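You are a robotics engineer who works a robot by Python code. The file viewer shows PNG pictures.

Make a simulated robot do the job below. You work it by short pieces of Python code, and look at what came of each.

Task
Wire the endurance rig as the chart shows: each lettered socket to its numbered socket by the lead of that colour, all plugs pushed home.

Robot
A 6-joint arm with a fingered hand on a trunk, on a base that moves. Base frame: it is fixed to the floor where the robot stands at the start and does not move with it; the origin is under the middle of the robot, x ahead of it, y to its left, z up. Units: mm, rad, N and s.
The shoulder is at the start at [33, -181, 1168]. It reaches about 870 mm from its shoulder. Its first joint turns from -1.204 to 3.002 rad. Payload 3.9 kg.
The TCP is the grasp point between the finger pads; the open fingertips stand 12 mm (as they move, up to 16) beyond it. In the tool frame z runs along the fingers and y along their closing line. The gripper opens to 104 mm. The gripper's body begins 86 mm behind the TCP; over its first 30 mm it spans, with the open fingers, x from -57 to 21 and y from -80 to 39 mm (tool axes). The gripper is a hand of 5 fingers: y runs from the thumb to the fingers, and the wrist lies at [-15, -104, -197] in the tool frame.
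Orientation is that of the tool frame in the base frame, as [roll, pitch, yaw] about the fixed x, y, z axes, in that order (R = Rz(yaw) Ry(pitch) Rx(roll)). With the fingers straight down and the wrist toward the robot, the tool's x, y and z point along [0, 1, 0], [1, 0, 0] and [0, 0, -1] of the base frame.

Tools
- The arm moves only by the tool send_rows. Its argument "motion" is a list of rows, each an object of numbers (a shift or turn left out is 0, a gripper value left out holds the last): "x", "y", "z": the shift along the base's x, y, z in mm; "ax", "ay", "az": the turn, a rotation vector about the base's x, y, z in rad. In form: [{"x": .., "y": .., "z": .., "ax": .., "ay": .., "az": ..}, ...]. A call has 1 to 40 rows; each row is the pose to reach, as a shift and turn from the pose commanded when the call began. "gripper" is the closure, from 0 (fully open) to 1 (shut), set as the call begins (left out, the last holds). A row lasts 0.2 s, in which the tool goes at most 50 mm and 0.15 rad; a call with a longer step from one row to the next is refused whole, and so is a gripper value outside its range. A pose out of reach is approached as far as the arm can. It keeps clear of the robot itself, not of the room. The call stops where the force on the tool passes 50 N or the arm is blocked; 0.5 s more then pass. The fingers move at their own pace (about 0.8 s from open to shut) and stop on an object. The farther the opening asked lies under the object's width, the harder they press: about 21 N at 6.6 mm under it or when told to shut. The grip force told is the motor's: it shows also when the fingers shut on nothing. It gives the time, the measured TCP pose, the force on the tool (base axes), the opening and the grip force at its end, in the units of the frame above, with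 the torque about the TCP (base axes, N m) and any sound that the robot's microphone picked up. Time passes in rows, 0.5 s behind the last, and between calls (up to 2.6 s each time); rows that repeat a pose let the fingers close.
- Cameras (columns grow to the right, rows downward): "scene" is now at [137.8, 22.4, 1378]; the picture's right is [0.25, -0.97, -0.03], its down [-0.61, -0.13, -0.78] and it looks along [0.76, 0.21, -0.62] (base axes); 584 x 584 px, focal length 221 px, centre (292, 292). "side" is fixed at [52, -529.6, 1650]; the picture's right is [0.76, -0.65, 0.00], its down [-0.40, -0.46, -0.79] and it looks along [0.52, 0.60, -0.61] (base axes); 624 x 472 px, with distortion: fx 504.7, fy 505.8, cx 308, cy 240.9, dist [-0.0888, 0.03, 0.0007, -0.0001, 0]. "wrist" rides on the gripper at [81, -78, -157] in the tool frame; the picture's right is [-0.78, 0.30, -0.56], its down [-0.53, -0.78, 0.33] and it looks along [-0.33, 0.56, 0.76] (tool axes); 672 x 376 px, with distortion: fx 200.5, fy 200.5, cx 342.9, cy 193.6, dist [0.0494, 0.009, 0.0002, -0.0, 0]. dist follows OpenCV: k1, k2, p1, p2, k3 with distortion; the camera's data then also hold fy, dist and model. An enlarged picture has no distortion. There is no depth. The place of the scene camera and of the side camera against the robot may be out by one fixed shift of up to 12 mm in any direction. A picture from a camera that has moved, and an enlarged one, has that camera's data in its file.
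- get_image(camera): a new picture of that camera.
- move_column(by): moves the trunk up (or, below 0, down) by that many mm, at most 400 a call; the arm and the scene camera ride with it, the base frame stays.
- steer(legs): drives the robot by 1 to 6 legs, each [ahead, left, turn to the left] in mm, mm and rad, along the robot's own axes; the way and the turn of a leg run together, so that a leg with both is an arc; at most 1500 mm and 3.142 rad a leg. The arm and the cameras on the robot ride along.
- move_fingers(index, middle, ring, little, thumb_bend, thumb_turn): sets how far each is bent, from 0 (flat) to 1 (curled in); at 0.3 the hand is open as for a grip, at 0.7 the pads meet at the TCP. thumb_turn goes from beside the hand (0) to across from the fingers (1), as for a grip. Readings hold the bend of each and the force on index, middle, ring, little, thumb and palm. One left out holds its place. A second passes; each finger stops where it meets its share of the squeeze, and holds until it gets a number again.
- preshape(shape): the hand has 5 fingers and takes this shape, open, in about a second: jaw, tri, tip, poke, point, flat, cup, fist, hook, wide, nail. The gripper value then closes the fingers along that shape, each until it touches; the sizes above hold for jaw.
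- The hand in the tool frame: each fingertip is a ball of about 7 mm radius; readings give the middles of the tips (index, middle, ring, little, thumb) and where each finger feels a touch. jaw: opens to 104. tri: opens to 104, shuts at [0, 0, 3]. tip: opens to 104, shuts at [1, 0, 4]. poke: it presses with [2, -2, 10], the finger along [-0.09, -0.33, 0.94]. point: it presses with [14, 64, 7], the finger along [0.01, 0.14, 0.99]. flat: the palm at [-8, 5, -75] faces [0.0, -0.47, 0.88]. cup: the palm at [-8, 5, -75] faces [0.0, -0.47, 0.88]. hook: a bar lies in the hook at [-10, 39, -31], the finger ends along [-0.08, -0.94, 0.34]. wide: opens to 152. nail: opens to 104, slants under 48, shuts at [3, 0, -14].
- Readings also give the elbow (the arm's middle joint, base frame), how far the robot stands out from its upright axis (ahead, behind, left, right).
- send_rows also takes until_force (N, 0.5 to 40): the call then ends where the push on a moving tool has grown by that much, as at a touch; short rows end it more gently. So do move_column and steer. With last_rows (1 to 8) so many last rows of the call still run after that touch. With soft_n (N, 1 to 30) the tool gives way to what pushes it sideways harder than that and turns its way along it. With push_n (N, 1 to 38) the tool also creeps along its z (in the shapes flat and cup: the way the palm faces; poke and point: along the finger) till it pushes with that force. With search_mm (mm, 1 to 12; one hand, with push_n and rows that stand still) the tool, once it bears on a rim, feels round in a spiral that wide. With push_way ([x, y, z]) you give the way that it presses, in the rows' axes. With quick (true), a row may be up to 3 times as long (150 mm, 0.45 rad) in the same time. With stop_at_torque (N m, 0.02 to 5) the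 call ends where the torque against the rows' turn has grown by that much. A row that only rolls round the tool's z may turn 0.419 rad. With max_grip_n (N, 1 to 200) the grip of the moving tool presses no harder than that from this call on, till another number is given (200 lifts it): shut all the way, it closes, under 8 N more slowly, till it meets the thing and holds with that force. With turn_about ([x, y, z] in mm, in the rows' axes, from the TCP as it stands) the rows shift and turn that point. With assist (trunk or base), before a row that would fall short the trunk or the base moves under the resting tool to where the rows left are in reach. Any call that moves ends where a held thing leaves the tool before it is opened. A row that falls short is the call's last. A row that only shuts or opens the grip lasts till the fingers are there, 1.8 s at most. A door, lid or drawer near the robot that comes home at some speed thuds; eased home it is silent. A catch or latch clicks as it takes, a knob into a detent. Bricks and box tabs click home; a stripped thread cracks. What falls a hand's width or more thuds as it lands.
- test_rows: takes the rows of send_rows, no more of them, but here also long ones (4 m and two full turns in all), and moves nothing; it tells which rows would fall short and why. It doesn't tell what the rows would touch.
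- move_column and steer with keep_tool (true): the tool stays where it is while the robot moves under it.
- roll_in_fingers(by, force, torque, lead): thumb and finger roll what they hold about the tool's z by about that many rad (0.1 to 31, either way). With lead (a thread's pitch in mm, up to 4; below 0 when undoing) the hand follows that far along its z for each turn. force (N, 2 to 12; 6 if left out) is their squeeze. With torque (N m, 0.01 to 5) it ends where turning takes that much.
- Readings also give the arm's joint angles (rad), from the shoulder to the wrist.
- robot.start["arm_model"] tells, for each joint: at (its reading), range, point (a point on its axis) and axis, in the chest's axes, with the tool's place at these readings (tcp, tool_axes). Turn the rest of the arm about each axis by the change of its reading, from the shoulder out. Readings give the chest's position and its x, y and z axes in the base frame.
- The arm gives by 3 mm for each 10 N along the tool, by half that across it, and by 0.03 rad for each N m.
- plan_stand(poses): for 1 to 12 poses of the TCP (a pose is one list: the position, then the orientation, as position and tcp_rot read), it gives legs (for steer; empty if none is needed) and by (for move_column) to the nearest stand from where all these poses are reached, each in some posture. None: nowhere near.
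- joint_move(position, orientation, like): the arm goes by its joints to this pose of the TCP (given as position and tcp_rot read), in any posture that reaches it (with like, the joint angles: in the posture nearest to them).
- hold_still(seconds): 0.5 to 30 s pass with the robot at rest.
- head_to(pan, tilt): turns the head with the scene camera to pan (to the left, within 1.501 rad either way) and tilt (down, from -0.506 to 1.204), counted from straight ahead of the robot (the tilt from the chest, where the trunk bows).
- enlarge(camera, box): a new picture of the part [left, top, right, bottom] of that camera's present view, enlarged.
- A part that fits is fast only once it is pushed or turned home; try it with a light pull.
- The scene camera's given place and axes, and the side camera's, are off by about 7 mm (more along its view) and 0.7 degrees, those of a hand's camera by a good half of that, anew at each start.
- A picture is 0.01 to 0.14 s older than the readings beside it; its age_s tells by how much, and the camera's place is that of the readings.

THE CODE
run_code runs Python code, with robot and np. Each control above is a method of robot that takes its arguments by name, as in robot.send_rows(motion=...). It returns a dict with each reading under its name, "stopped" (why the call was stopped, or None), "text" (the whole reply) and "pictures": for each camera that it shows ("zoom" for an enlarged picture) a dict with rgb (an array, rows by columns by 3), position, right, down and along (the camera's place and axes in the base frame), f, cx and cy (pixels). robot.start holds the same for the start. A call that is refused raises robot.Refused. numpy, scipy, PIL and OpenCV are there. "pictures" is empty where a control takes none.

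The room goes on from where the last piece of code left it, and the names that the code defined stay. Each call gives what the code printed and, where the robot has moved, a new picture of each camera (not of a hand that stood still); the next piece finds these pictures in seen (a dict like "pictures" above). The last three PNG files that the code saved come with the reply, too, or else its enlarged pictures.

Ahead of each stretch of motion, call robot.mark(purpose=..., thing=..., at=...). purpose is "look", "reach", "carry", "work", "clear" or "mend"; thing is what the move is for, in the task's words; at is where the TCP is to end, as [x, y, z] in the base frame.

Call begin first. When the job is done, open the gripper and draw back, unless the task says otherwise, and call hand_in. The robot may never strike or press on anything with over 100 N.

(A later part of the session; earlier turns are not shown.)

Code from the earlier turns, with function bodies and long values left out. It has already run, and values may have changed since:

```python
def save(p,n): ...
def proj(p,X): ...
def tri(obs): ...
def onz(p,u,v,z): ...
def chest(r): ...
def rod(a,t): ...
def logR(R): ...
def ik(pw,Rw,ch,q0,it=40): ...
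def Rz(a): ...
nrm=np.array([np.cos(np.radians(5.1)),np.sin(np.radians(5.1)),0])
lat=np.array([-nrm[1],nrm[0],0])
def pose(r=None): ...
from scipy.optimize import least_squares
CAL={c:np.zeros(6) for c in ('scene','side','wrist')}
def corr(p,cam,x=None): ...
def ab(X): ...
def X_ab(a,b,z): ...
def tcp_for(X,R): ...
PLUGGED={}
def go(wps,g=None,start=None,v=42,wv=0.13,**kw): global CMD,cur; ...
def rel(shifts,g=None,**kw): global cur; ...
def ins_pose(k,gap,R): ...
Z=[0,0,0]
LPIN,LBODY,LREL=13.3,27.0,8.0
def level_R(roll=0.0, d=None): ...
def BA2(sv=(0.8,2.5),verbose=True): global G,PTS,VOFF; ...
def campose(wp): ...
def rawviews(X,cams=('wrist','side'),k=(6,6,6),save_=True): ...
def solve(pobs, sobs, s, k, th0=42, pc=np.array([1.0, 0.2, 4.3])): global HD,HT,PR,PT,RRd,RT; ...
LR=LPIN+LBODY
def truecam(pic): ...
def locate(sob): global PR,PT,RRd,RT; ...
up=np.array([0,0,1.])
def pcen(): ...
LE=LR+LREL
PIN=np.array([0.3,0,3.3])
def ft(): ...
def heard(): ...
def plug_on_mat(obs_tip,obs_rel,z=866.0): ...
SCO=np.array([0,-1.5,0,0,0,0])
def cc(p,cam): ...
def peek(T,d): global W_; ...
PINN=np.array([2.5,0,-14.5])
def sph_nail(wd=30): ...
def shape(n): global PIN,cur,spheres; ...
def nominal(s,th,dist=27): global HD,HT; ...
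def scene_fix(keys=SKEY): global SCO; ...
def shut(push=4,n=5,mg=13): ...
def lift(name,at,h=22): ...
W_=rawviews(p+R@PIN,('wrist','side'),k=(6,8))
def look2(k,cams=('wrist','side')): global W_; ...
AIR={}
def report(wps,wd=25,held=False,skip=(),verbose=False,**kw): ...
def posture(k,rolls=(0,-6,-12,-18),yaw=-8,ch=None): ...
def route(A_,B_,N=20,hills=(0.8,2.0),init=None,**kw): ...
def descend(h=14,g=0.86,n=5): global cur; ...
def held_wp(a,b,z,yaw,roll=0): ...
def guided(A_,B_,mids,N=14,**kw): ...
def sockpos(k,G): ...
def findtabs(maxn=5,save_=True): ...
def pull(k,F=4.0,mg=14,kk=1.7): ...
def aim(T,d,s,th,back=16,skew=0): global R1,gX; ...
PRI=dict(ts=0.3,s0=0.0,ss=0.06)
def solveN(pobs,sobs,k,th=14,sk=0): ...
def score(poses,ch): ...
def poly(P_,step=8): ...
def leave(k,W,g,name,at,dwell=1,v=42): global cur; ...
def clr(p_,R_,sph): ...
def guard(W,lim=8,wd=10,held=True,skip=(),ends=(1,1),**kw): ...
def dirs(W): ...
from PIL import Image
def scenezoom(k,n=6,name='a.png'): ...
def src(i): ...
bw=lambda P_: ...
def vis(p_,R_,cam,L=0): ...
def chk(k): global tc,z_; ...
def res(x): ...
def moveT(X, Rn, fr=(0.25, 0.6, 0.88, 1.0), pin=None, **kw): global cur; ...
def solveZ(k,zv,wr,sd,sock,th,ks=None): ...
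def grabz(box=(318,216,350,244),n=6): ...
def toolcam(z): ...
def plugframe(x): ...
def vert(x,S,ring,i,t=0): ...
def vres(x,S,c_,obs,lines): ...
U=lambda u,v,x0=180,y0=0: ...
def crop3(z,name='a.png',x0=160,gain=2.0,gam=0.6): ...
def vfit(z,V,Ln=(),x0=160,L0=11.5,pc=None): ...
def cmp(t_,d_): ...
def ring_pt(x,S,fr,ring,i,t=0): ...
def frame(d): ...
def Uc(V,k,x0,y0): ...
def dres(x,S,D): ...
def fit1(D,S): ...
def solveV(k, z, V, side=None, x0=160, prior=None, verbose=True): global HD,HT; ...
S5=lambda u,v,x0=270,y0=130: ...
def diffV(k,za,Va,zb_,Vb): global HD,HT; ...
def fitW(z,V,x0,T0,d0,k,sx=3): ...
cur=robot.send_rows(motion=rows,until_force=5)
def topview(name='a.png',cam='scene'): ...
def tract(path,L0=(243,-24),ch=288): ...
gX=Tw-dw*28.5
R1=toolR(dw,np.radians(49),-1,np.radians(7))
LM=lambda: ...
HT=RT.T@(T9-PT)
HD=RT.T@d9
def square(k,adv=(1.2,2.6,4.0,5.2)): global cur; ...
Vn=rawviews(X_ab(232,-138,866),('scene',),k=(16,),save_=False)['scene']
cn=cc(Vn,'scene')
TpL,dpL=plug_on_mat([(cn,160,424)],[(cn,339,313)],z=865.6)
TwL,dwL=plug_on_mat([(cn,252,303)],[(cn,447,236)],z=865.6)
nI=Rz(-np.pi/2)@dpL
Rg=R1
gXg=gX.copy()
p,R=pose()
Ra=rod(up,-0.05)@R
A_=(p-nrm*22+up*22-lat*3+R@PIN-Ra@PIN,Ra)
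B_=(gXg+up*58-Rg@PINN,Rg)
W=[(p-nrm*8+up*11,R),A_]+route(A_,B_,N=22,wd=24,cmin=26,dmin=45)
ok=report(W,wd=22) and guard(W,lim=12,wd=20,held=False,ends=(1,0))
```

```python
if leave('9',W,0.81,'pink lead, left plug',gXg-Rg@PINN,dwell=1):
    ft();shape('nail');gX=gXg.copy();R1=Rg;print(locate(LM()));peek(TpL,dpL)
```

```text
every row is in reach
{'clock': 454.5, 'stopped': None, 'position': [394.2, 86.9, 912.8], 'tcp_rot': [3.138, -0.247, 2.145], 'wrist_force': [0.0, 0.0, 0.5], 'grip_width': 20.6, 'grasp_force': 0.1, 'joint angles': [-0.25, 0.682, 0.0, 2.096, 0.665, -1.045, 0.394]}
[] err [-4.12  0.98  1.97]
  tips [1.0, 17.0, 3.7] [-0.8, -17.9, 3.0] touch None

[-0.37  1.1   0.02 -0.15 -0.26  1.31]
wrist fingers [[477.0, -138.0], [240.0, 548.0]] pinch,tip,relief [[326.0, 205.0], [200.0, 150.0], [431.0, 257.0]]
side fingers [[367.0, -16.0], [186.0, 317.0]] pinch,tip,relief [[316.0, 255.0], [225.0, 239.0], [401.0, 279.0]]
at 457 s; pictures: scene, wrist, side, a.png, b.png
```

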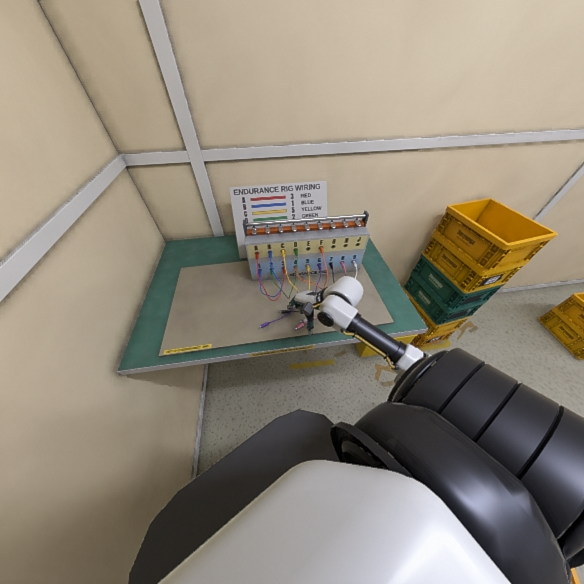

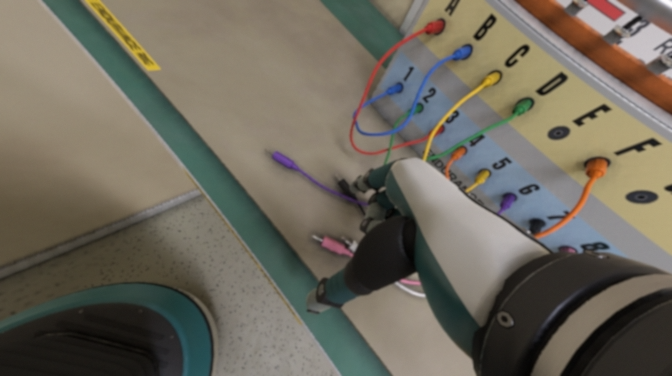

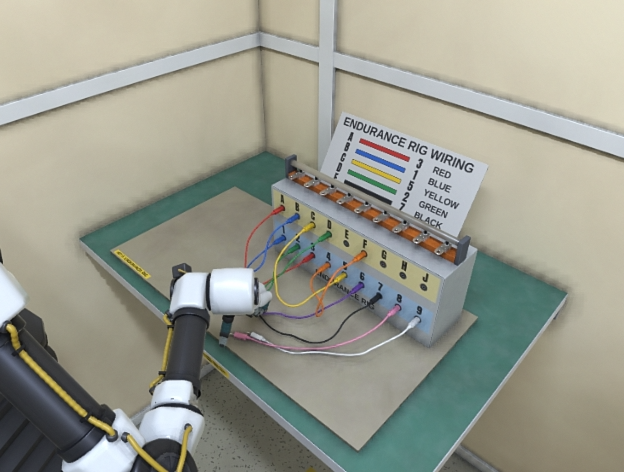

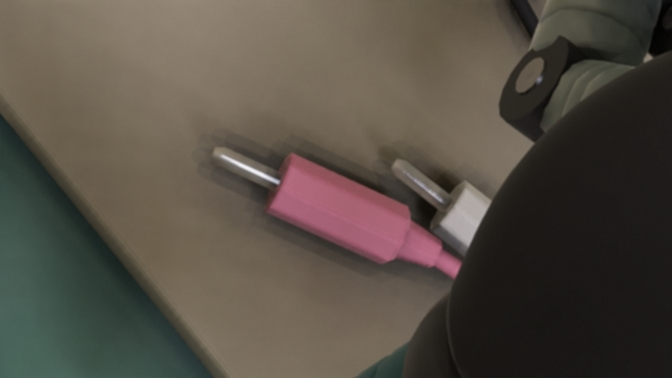

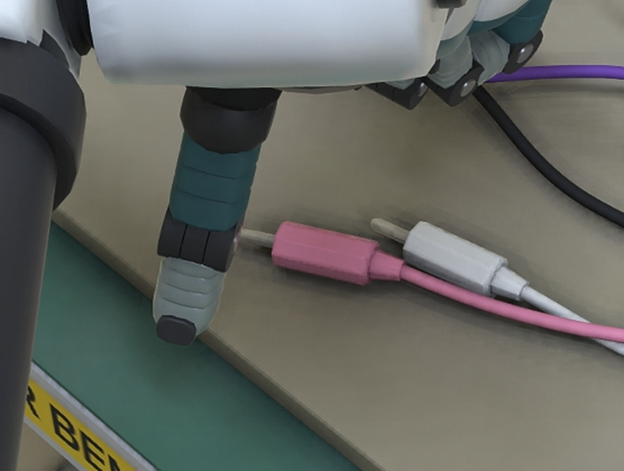

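```python
import inspect
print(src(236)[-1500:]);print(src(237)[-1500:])
print(TpL,dpL,gX,ab(gX),ab(pose()[0]+pose()[1]@PIN))
peek(TpL,dpL)
```

```text
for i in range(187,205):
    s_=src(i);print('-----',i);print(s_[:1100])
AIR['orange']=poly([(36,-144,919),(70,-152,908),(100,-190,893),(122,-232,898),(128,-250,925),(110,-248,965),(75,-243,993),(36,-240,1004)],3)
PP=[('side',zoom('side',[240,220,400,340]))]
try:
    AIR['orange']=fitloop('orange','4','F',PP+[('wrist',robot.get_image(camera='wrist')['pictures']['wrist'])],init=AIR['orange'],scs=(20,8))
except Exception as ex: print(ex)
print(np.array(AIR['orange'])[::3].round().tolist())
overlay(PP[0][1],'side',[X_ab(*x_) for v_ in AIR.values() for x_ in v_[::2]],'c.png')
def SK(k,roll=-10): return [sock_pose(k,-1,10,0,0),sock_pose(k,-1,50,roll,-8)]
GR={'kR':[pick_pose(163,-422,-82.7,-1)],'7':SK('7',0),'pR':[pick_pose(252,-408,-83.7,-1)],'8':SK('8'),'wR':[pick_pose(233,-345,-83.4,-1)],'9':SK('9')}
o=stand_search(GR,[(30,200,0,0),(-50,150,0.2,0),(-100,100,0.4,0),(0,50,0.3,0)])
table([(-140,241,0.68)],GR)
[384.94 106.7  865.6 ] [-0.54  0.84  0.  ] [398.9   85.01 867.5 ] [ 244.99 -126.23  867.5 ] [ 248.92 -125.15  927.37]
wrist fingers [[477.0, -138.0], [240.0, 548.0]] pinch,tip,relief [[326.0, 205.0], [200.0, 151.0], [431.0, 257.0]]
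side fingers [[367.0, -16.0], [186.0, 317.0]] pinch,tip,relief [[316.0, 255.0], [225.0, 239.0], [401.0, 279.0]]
at 460 s; pictures: a.png, b.png
```

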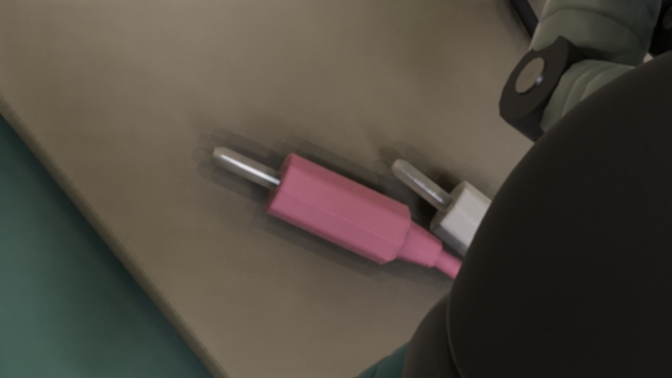

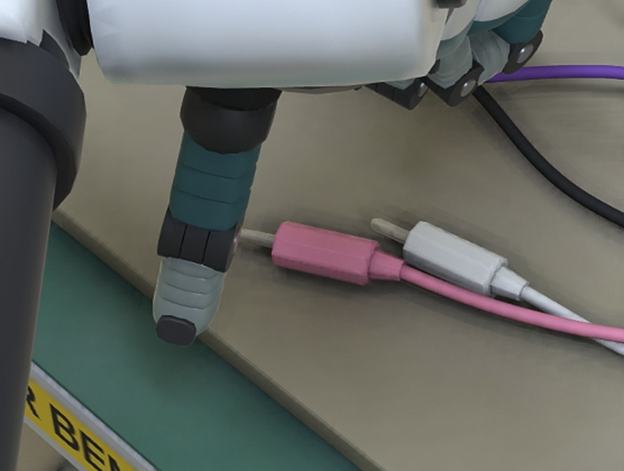

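```python
cw=cc(W_['wrist'],'wrist');cs=cc(W_['side'],'side')
TpL,dpL=plug_on_mat([(cw,215,153)],[(cw,437,256),(cs,400,269)])
TpL,dpL=plug_on_mat([(cw,215,153)],[(cw,437,256)])
Tw=tri([(cw,397,165),(cs,373,224)]);print(ab(Tw[0]),Tw[1],ab(onz(cw,397,165,866)),ab(onz(cs,373,224,866)))
Tw=onz(cw,397,165,866);nn=np.cross([0,0,1.],dpL)
for X in (Tw,onz(cw,452,212,866),onz(cs,407,239,866),onz(cs,400,269,866),onz(cs,275,243,866)):
    print('L',round((TpL-X)@dpL,1),'side',round((X-TpL)@nn,1))
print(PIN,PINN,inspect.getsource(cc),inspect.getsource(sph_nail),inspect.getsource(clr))
print(cur['fingertips'],cur['grip_width'])
```

```text
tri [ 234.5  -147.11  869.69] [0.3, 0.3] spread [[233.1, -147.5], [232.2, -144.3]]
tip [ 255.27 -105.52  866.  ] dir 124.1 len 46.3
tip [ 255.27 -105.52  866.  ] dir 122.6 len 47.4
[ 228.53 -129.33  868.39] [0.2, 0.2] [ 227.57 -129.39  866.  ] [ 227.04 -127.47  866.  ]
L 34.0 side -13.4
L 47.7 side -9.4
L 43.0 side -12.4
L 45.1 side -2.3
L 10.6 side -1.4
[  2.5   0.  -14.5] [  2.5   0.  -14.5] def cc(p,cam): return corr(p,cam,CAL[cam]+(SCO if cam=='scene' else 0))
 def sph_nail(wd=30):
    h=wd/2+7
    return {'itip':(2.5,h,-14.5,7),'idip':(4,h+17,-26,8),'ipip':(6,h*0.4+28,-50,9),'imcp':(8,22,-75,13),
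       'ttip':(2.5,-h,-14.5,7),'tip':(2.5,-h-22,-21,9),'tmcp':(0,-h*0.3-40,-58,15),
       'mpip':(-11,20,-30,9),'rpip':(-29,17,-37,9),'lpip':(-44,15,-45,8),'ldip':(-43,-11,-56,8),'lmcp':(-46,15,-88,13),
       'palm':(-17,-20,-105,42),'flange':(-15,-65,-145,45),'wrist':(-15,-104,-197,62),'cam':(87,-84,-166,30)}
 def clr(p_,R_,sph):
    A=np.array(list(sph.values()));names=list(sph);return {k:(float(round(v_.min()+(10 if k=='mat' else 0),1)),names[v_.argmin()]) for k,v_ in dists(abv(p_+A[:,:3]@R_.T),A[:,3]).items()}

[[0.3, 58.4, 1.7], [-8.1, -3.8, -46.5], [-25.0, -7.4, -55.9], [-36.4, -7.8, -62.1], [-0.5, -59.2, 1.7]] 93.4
at 460 s; pictures: none, as the robot has not moved
```

```python
aim(TpL,dpL,1,14,12.5);print(clr(tcp_for(gX,R1),R1,sph_nail(14)))
robot.mark(purpose='reach',thing='pink lead, left plug',at=tcp_for(gX,R1).tolist())
descend();peek(TpL,dpL)
```

```text
{'rig': (186.7, 'lmcp'), 'rail': (208.7, 'lmcp'), 'mat': (0.0, 'itip'), 'plugs': (144.4, 'lmcp'), 'cords': (30.1, 'lmcp')}
{'clock': 461.7, 'stopped': None, 'position': [402.4, 85.4, 866.7], 'tcp_rot': [3.138, -0.247, 2.145], 'wrist_force': [-0.4, 0.2, 0.5], 'grip_width': 17.4, 'grasp_force': 9.5, 'joint angles': [-0.222, 0.579, 0.0, 1.958, 0.651, -0.993, 0.255]}
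  tips [3.4, 11.7, -14.1] [1.8, -17.4, -14.8] touch None
wrist fingers [[378.0, 97.0], [331.0, 277.0]] pinch,tip,relief [[324.0, 207.0], [172.0, 140.0], [449.0, 271.0]]
side fingers [[332.0, 179.0], [294.0, 262.0]] pinch,tip,relief [[319.0, 256.0], [227.0, 239.0], [403.0, 279.0]]
at 462 s; pictures: scene, wrist, side, a.png, b.png
```

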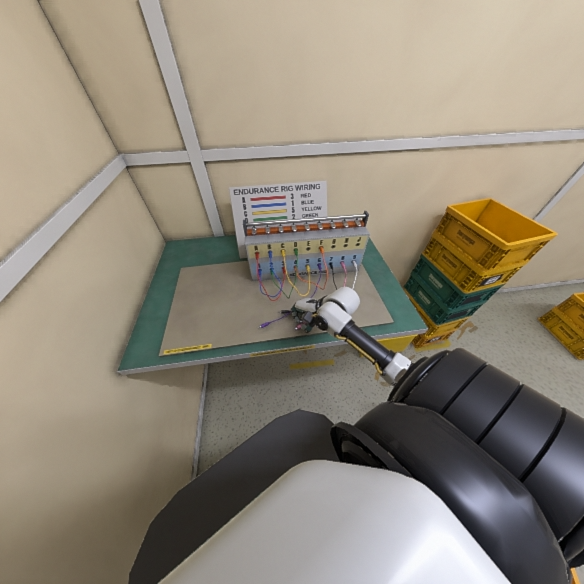

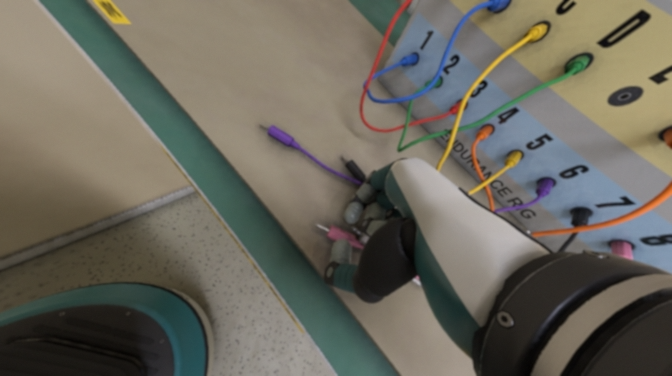

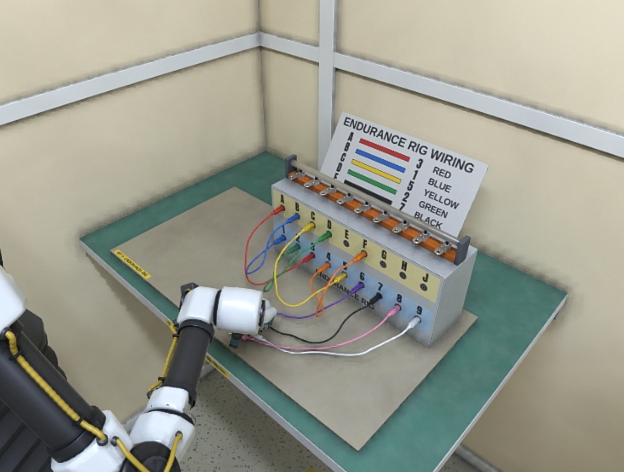

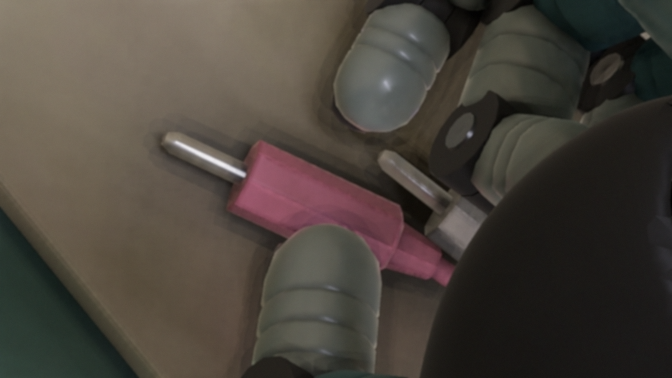

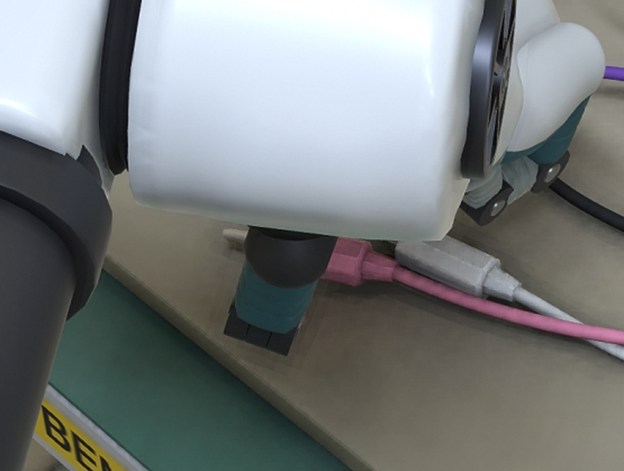

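```python
cw=cc(W_['wrist'],'wrist')
T2,d2=plug_on_mat([(cw,164,141)],[(cw,444,274)])
Tw2=onz(cw,382,156,866);nn=np.cross([0,0,1.],d2)
print('white L',round((T2-Tw2)@d2,1),'side',round((Tw2-T2)@nn,1))
p,R=campose(robot.get_image(camera='wrist')['pictures']['wrist'])
for F_ in np.array(cur['fingertips'])[[0,4]]:
    X=p+R@F_;print('finger L',round((T2-X)@d2,1),'side',round((X-T2)@nn,1),X[2].round(1))
print(p-pose()[0])
```

```text
tip [ 256.48 -104.9   866.  ] dir 122.6 len 49.5
white L 33.7 side -13.9
finger L 25.3 side -15.4 881.7
finger L 27.1 side 13.7 881.8
[-0.02  0.66  0.4 ]
at 462 s; pictures: none, as the robot has not moved
```

```python
p,R=pose();pc_,_=campose(robot.get_image(camera='wrist')['pictures']['wrist']);p=(p+pc_)/2
g0=gX+nn*0.5;d=tcp_for(g0+[0,0,1.2],R1)-p
gX=g0-dpL*3.2
rel([d*0.55,d-up*0.0,d-dpL*3.2],g=0.865);ft()
rel([Z]*2,push_n=3,push_way=[0,0,-1]);ft();p,R=pose();print('pinch',ab(p+R@PIN),'target',ab(gX));zp=(p+R@PIN)[2]
if zp<868.3:
    shut(push=2,mg=11);print(cur['touch'])
    if min(cur['finger forces'][0],cur['finger forces'][4])>3:
        print(lift('pink lead, left plug',sockpos('J',G)-nrm*40))
nominal(1,14,30);look2('J')
```

```text
{'clock': 462.8, 'stopped': None, 'position': [400.9, 80.3, 853.6], 'wrist_force': [-0.2, 0.2, 0.0], 'torque': [-0.02, -0.01, 0.0], 'grip_width': 14.4, 'grasp_force': 0.0, 'finger forces': [0.1, 0.0, 0.0, 0.1, 0.0, 0.1]}
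  tips [3.1, 13.9, -14.5] [2.3, -14.8, -14.8] touch None
{'clock': 463.6, 'stopped': None, 'position': [400.9, 80.8, 851.5], 'wrist_force': [-0.3, -0.5, 1.6], 'torque': [0.0, 0.02, 0.02], 'grip_width': 14.4, 'grasp_force': 0.0, 'finger forces': [0.0, 0.0, 0.0, 0.0, 2.0, 0.0]}
  tips [3.1, 13.9, -14.5] [4.0, -14.3, -14.3] touch [None, None, None, None, [-2.3, -14.1, -7.6]]
pinch [ 242.88 -131.58  866.17] target [ 242.19 -131.4   867.5 ]
{'clock': 465.2, 'stopped': None, 'position': [401.2, 80.2, 850.7], 'wrist_force': [0.1, -0.8, 4.0], 'torque': [-0.05, -0.01, 0.03], 'grip_width': 8.4, 'grasp_force': 8.6, 'finger forces': [5.8, 0.0, 0.0, 0.0, 5.8, 0.1]}
  tips [4.3, 9.9, -14.4] [3.1, -11.6, -16.2] touch [[2.1, 7.5, -13.4], None, None, None, [2.7, -6.8, -13.6]]
  pinch [ 242.64 -132.2   865.37]
[[2.1, 7.5, -13.4], None, None, None, [2.7, -6.8, -13.6]]
{'clock': 466.2, 'stopped': None, 'position': [402.3, 80.2, 872.7], 'wrist_force': [0.5, -0.1, -0.4], 'torque': [0.03, 0.02, -0.03], 'grip_width': 6.7, 'grasp_force': 5.1, 'finger forces': [3.9, 0.0, 0.1, 0.0, 3.7, 0.1]}
  tips [3.2, 10.2, -13.7] [1.7, -12.5, -14.5] touch [[2.9, 5.1, -13.7], None, None, None, [2.1, -6.5, -12.7]]
True
wrist tip,front,rear,relief,socket [[202.0, 128.0], [284.0, 168.0], [446.0, 245.0], [497.0, 270.0], [2832.0, 366.0]]
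side tip,front,rear,relief,socket [[237.0, 218.0], [285.0, 229.0], [384.0, 251.0], [416.0, 258.0], [1786.0, -95.0]]
at 466 s; pictures: scene, wrist, side, a.png, b.png
```

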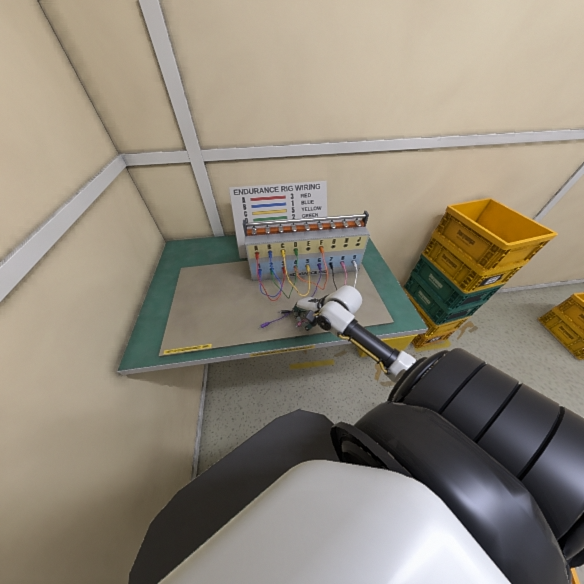

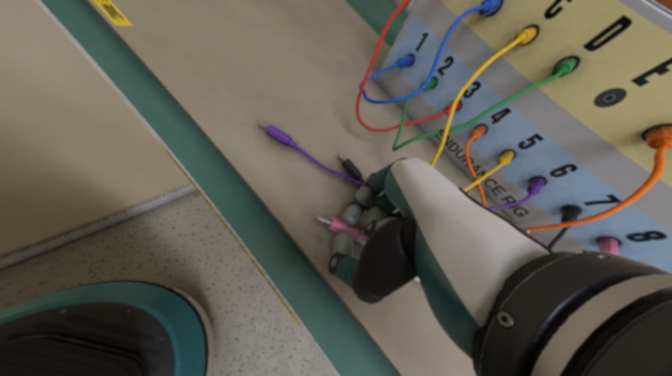

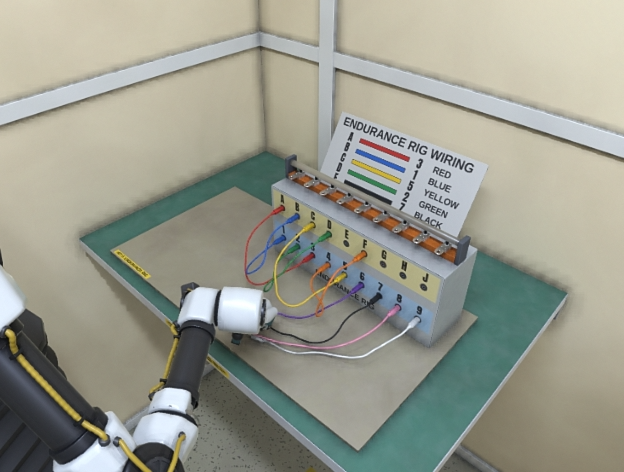

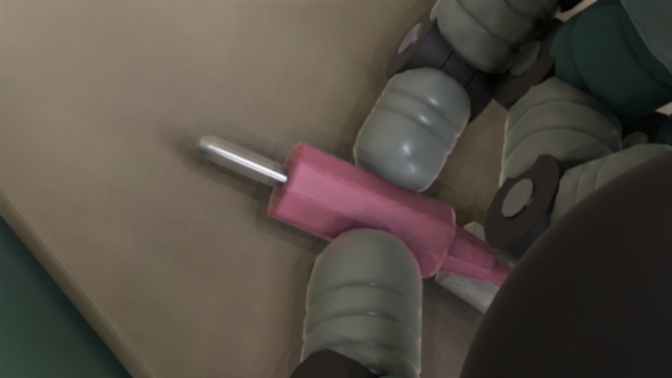

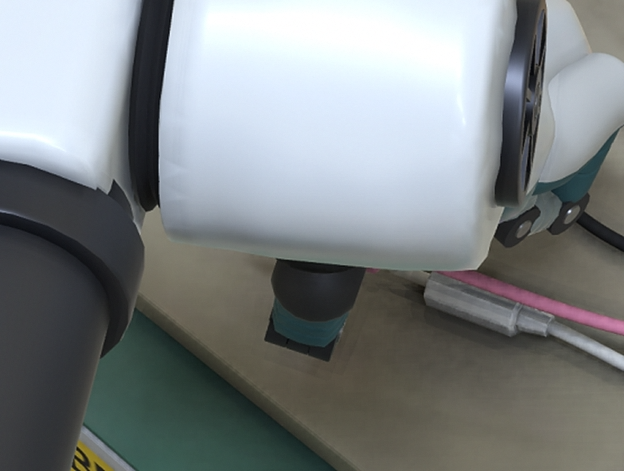

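```python
e=solveN([('wrist',W_['wrist'],0,198,143),('wrist',W_['wrist'],LPIN,285,181),('wrist',W_['wrist'],LE,499,273)],[],'J',sk=-1.5)
posture('J',rolls=(0,-5,5),yaw=0);AIR.pop('pink',None)
p,R=pose();R3=level_R(0);p3=ins_pose('J',11,R3)
A_=(p+up*5,R);B_=(p3-nrm*16+up*1,R3)
mids=[held_wp(234,-170,908,98),held_wp(220,-235,935,66),held_wp(198,-305,963,36),held_wp(160,-365,987,15),held_wp(105,-386,1000,6)]
W=[A_]+guided(A_,B_,mids,N=20,wd=10,held=True,cmin=18,dmin=45)+[(p3,R3)]
ok=report(W,wd=10,held=True,v=32,wv=0.12) and guard(W,lim=12,v=32,wv=0.12);dirs(W);print(ok)
```

```text
HT [30.81 -3.01 -6.08] theta 14.2 skew -2.2 pinch from tip 29.4 dpose [-0.  0. -0.  0.  0.  0.  0.  0.]
res [ 0.6  0.1 -0.6 -0.5  0.1  0.1] [] [ 0.1  0.7 -0.3]
tip - socket (a,b,z) [ 258.39  277.17 -118.24] yaw 120.1 pitch -0.1
0 [(-210.01, 0.52, 0.1), (-236.62, 0.42, 0.1), (-238.87, 0.39, 0.0), (-238.17, 0.35, 0.0)] [ 0.78  0.56  0.    0.76 -0.29 -1.48  1.78] {'rig': (7.6, 'tip', 0), 'rail': (29.6, 'tip', 0), 'mat': (138.3, 'itip', 0)}
-5 [(-214.17, 0.54, 0.1), (-245.36, 0.44, 0.1), (-248.99, 0.41, 0.0), (-249.95, 0.37, 0.0)] [ 0.78  0.53  0.    0.73 -0.39 -1.47  1.81] {'rig': (7.6, 'tip', 0), 'rail': (29.6, 'tip', 0), 'mat': (137.4, 'ttip', 0)}
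5 [(-203.31, 0.51, 0.1), (-226.46, 0.41, 0.1), (-227.58, 0.38, 0.0), (-225.51, 0.34, 0.0)] [ 0.78  0.59  0.    0.78 -0.18 -1.5   1.77] {'rig': (7.6, 'tip', 0), 'rail': (29.6, 'tip', 0), 'mat': (137.1, 'itip', 0)}
rows 21 det 92.56 margin 0.27 err 0.2 dq 0.23 {'rig': (10.0, 'pin', 20), 'rail': (32.0, 'pin', 20), 'mat': (26.0, 'body', 0), 'plugs': (71.0, 'body', 20), 'cords': (31.0, 'ipip', 3)}
 pinch [[241, -134, 895], [238, -144, 898], [235, -154, 903], [232, -164, 907], [230, -175, 912], [227, -187, 917], [224, -200, 922], [221, -213, 927], [218, -227, 933], [214, -242, 939], [210, -258, 945], [205, -275, 952], [199, -292, 959], [191, -311, 966], [181, -332, 974], [166, -354, 982], [143, -371, 990], [115, -381, 997], [85, -385, 1002], [54, -386, 1007], [41, -386, 1006]]
every row is in reach
clearances [26, 29, 32, 31, 35, 40, 49, 57, 59, 59, 64, 60, 58, 63, 76, 88, 91, 82, 54, 24, 10]
[(125, 0, 0), (118, 0, 0), (111, 0, 0), (104, 0, -1), (97, 0, -1), (90, 0, -1), (83, 0, -1), (76, 0, -1), (69, 0, 0), (63, 0, 0), (56, 0, 0), (50, 0, 0), (43, 0, 1), (37, -1, 1), (31, -1, 2), (26, -1, 2), (21, 0, 2), (16, 0, 2), (12, 0, 1), (9, 0, 1), (5, 0, 0), (5, 0, 0)]
True
at 466 s; pictures: scene, wrist, side
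```

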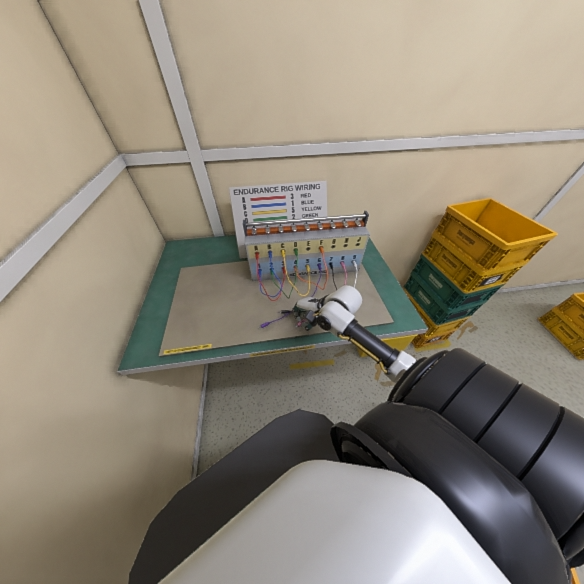

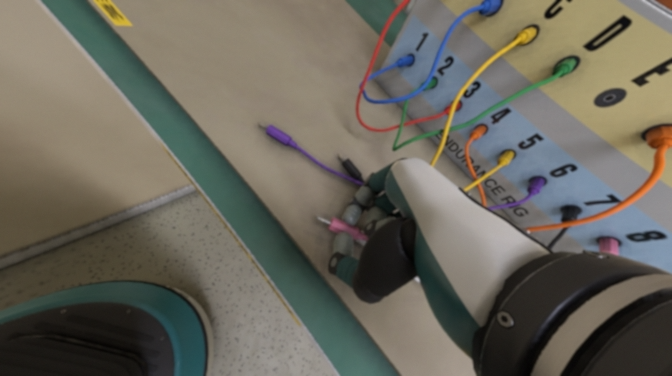

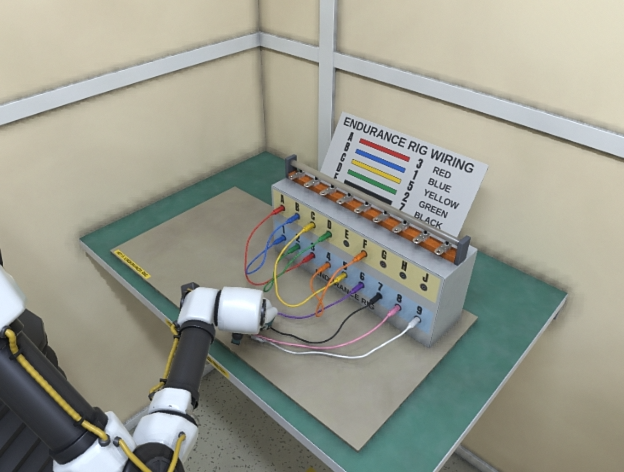

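```python
r=robot.get_image(camera='wrist');print({k:v for k,v in r.items() if k not in('pictures','text')});print(r['text'][:600])
print(ik(*W[-1],chest(cur),np.array(cur['joint angles']))[0].round(2))
```

```text
{'stopped': None, 'taken': ''}
taken
[ 0.6   0.6   0.    1.03 -0.19 -1.62  1.8 ]
at 466 s; pictures: none, as the robot has not moved
```

```python
robot.mark(purpose='carry',thing='pink lead, left plug to socket J',at=W[-1][0].tolist())
go(W,v=32,wv=0.12,g=1.0,max_grip_n=12);ft();print(cur['finger forces'],heard());look2('J',('wrist','side','scene'))
```

```text
{'clock': 471.0, 'stopped': None, 'position': [624.9, -155.1, 990.1], 'tcp_rot': [-3.138, -0.24, 0.049], 'wrist_force': [-0.3, -0.2, 0.4], 'grip_width': 6.7, 'grasp_force': 5.2, 'joint angles': [0.585, 0.606, 0.0, 1.073, -0.183, -1.646, 1.803]}
  err [-0.66  1.36 -1.03] [0.18 0.41 0.18]
  tips [3.9, 10.1, -14.8] [4.0, -11.6, -14.6] touch [[4.0, 4.9, -12.5], None, None, None, [2.4, -6.7, -14.1]]
[5.4, 0.1, 0.0, 0.0, 5.2, 0.0] []
wrist tip,front,rear,relief,socket [[204.0, 132.0], [288.0, 168.0], [451.0, 239.0], [503.0, 262.0], [145.0, 88.0]]
side tip,front,rear,relief,socket [[371.0, 196.0], [339.0, 224.0], [271.0, 281.0], [248.0, 301.0], [404.0, 174.0]]
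scene tip,front,rear,relief,socket [[282.0, 268.0], [292.0, 286.0], [311.0, 322.0], [317.0, 334.0], [280.0, 252.0]]
at 471 s; pictures: scene, wrist, side, a.png, b.png, c.png
```

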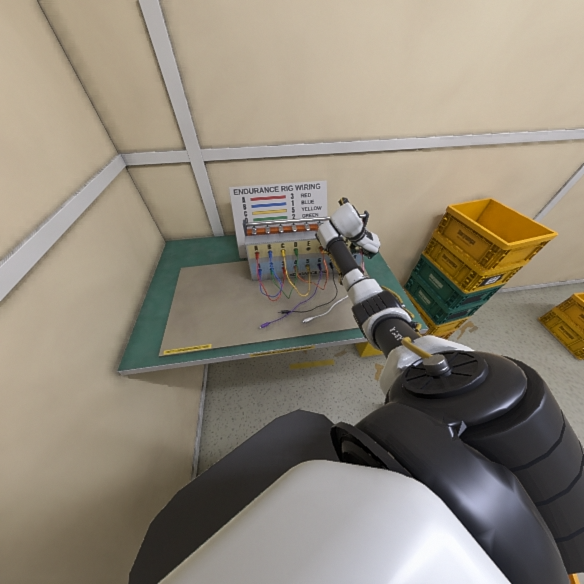

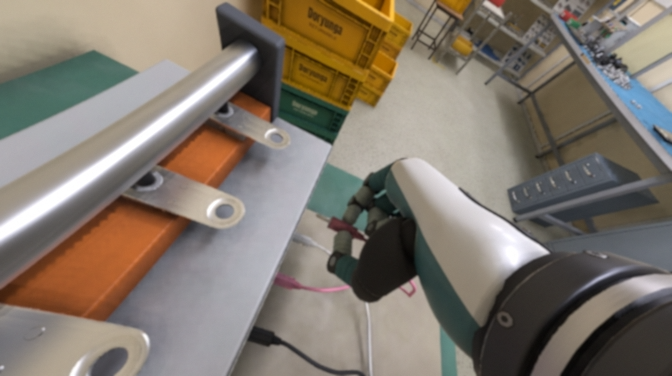

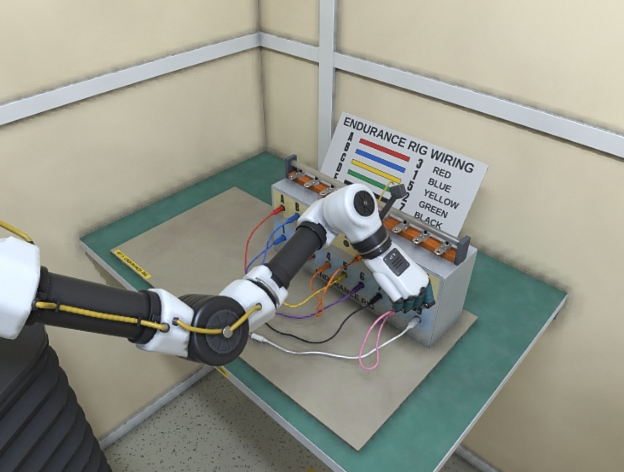

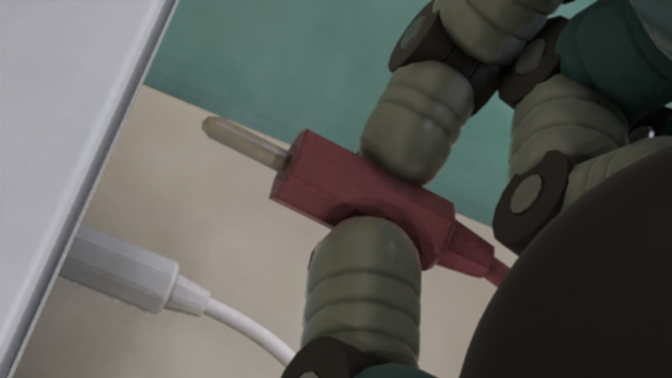

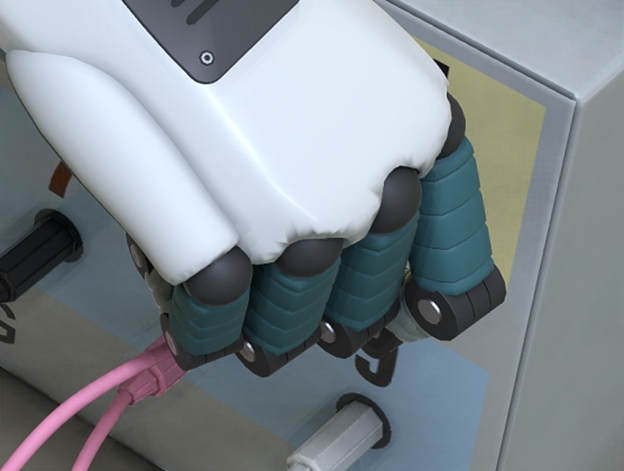

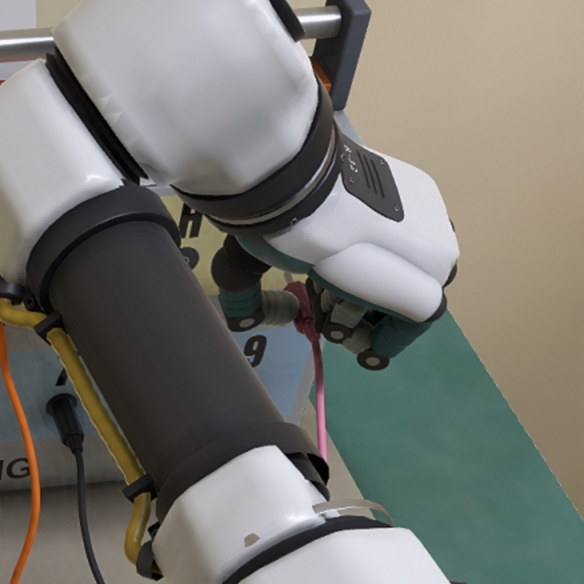

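```python
Wk=W_.copy();TB=findtabs(maxn=3)
e=solveN([('wrist',Wk['wrist'],0,203,123),('wrist',Wk['wrist'],LPIN,288,165),('wrist',Wk['wrist'],LE,500,273)],TB,'J',th=13.5,sk=-2)
J_=scenezoom('J',name='b.png')
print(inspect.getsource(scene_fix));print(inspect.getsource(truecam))
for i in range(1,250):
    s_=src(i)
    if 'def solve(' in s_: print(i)
```

```text
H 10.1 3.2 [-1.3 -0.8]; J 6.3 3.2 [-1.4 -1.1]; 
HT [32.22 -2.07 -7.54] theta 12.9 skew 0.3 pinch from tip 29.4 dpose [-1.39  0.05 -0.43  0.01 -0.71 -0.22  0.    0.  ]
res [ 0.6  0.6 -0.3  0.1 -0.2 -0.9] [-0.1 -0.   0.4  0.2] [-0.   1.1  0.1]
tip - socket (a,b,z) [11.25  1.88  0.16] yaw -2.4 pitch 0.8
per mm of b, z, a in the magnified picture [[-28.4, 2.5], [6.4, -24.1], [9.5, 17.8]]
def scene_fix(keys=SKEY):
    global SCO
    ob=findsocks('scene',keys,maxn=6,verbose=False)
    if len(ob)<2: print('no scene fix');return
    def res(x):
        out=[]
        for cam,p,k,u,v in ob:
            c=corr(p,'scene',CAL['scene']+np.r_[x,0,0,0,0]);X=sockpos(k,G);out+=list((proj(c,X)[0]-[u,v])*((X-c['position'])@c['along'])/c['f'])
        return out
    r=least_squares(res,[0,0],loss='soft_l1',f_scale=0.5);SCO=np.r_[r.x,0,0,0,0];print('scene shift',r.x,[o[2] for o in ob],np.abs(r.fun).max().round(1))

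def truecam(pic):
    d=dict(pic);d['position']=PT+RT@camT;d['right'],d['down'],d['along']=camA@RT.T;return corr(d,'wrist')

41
at 471 s; pictures: c.png, b.png
```

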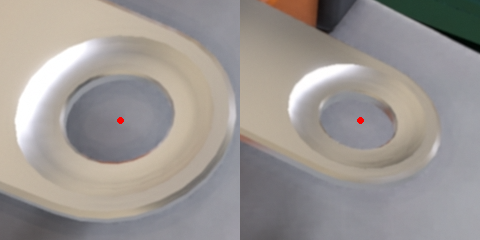

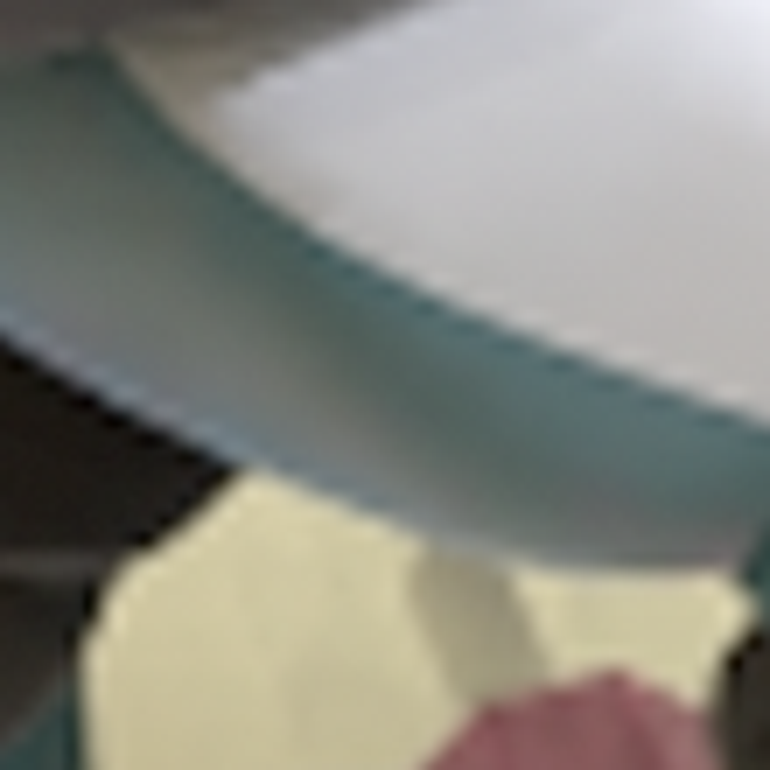

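```python
scene_fix()
zs=[rawviews(sockpos('J',G)-nrm*20+lat*15,('scene',),k=(24,),save_=False)['scene'] for _ in range(8)]
acc=np.mean([np.asarray(z['rgb']).astype(float) for z in zs],0);c_=cc(zs[0],'scene');print(acc.shape,zs[0]['f'])
uv=proj(c_,[sockpos('J',G),sockpos('H',G)]+[PT+RT@(HT-HD*L) for L in (0,LPIN,LR,LE)]);print(uv.round(1))
l,t=int(uv[1,0])-25,int(uv[0,1])-30
cr=acc[t:t+130,l:l+170];cr=np.clip((cr/255)**0.6*330-30,0,255);im=Image.fromarray(cr.astype('uint8')).resize((170*6,130*6),Image.BICUBIC);im.save('a.png')
print(((uv+0.5-[l,t])*6).round(),l,t)
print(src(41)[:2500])
```

```text
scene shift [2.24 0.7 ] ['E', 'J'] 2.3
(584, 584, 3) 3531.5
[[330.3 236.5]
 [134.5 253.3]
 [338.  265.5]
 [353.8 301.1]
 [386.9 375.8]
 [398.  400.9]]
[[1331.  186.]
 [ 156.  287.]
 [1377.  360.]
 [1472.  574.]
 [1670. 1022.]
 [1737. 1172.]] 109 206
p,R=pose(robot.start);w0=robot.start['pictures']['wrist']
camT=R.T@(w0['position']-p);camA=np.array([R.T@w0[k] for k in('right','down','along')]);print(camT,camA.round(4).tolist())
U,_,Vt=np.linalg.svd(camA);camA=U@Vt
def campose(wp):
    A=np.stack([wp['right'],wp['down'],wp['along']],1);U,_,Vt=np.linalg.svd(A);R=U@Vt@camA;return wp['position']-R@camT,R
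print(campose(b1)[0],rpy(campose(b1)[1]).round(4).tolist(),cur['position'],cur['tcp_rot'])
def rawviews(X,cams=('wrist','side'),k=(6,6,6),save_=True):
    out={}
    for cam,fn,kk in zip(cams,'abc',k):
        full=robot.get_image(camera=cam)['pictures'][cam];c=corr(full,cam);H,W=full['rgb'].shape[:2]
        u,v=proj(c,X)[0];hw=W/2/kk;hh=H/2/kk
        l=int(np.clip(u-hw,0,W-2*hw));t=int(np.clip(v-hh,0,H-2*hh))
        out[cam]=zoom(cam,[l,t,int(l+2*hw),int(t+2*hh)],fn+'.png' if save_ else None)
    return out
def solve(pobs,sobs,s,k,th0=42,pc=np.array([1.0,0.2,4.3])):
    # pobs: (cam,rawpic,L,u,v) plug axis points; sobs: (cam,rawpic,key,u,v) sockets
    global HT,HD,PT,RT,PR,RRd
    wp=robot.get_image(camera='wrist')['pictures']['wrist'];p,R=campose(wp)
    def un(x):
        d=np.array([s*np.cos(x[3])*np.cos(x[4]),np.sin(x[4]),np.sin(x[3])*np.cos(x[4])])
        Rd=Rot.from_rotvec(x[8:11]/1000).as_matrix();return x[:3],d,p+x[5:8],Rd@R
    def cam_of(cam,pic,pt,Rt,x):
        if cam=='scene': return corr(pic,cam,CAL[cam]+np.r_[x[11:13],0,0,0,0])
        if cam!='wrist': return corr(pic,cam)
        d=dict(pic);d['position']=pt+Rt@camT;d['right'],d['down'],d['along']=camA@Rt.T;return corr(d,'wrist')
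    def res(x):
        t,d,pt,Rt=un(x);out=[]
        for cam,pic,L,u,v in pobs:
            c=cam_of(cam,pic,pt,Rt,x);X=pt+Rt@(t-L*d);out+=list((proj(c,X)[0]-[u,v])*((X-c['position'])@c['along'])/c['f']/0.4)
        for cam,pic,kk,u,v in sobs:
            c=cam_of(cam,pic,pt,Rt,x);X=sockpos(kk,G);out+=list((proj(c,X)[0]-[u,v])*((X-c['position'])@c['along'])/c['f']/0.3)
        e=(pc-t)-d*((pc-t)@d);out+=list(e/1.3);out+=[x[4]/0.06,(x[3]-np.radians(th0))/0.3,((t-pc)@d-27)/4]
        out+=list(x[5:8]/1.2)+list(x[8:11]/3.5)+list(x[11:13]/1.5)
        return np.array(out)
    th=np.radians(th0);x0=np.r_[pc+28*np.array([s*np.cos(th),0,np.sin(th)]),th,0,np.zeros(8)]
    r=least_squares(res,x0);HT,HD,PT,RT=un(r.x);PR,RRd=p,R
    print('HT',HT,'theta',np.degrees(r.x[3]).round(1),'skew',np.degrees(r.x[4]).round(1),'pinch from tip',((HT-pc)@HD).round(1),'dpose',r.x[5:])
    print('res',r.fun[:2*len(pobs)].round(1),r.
at 471 s; pictures: a.png
```

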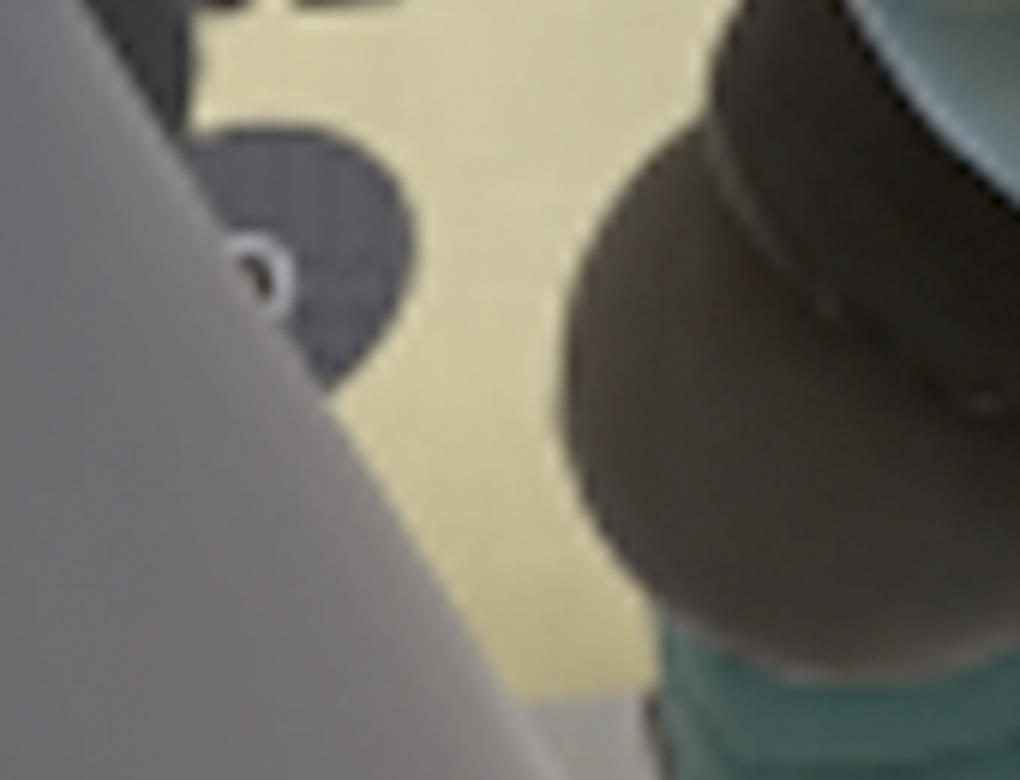

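```python
Zs=zs[0]
def scene_ref(Zs,obs):
    global SCO
    def res(x):
        c=corr(Zs,'scene',CAL['scene']+np.r_[x,0,0,0,0]);return np.concatenate([proj(c,sockpos(k,G))[0]-[u,v] for k,u,v in obs])
    r=least_squares(res,[0,0]);SCO=np.r_[r.x,0,0,0,0];print('scene shift',r.x,r.fun.round(1))
scene_ref(Zs,[('H',150.5,251.7)])
c_=cc(Zs,'scene');uv=proj(c_,[sockpos('J',G)]+[PT+RT@(HT-HD*L) for L in (0,LPIN,LR,LE)])
l,t=310,240
cr=acc[t:t+200,l:l+150];cr=np.clip((cr/255)**0.55*350-40,0,255);im=Image.fromarray(cr.astype('uint8')).resize((150*5,200*5),Image.BICUBIC);im.save('a.png')
print(((uv+0.5-[l,t])*5).round())
```

```text
scene shift [-1.56  1.07] [0. 0.]
[[184. -23.]
 [223. 122.]
 [303. 300.]
 [470. 673.]
 [526. 798.]]
at 471 s; pictures: a.png
```

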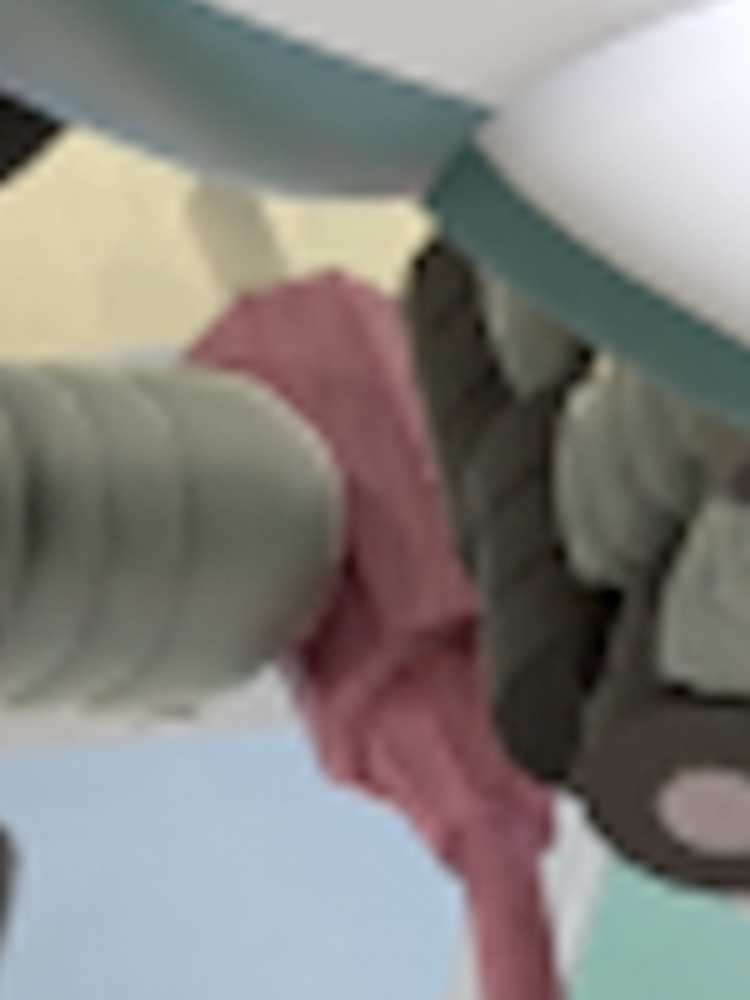

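```python
def px(u,v,l=l,t=t,m=5): return (l+u/m-0.5,t+v/m-0.5)
po=[('wrist',Wk['wrist'],0,203,123),('wrist',Wk['wrist'],LPIN,288,165),('wrist',Wk['wrist'],LE-1,500,273),
    ('scene',Zs,0,*px(220,195)),('scene',Zs,LPIN,*px(298,370)),('scene',Zs,LE-1,*px(500,838))]
so=TB+[('scene',Zs,'H',150.5,251.7)]
PRI.update(ts=0.1,s0=np.radians(-1.5),ss=0.03);e=solve(po,so,1,'J',14,pc=pcen());PRI.update(ts=0.3,s0=0.0,ss=0.06)
print(pcen(),cur['fingertips'])
print(proj(cc(Wk['side'],'side'),[PT+RT@(HT-HD*L) for L in (0,LPIN,LR,LE)]).round())
print(proj(truecam(Wk['wrist']),[sockpos('9',G)-nrm*x for x in (24.7,33.7)]).round())
```

```text
HT [30.91 -0.97 -5.1 ] theta 14.9 skew 1.5 pinch from tip 28.7 dpose [-1.22  0.24 -1.3   2.51 -1.81 -2.56 -1.25  0.73]
res [ 1.6  1.4  0.2  0.9 -1.9 -0.9  0.5 -0.1  0.2 -0.5  0.5 -0.8] [-0.2 -0.1  0.5 -1.  -1.   1.1] [ 0.3  0.7 -1.2]
tip - socket (a,b,z) [11.81  0.89 -3.35] yaw -3.8 pitch -1.1
[  3.58  -0.82 -14.  ] [[3.9, 10.1, -14.8], [-7.4, -2.3, -57.6], [-25.7, -4.1, -66.2], [-37.2, -4.5, -70.2], [4.0, -11.6, -14.6]]
[[370. 207.]
 [335. 233.]
 [261. 285.]
 [236. 303.]]
[[167. 289.]
 [208. 306.]]
at 471 s; pictures: none, as the robot has not moved
```

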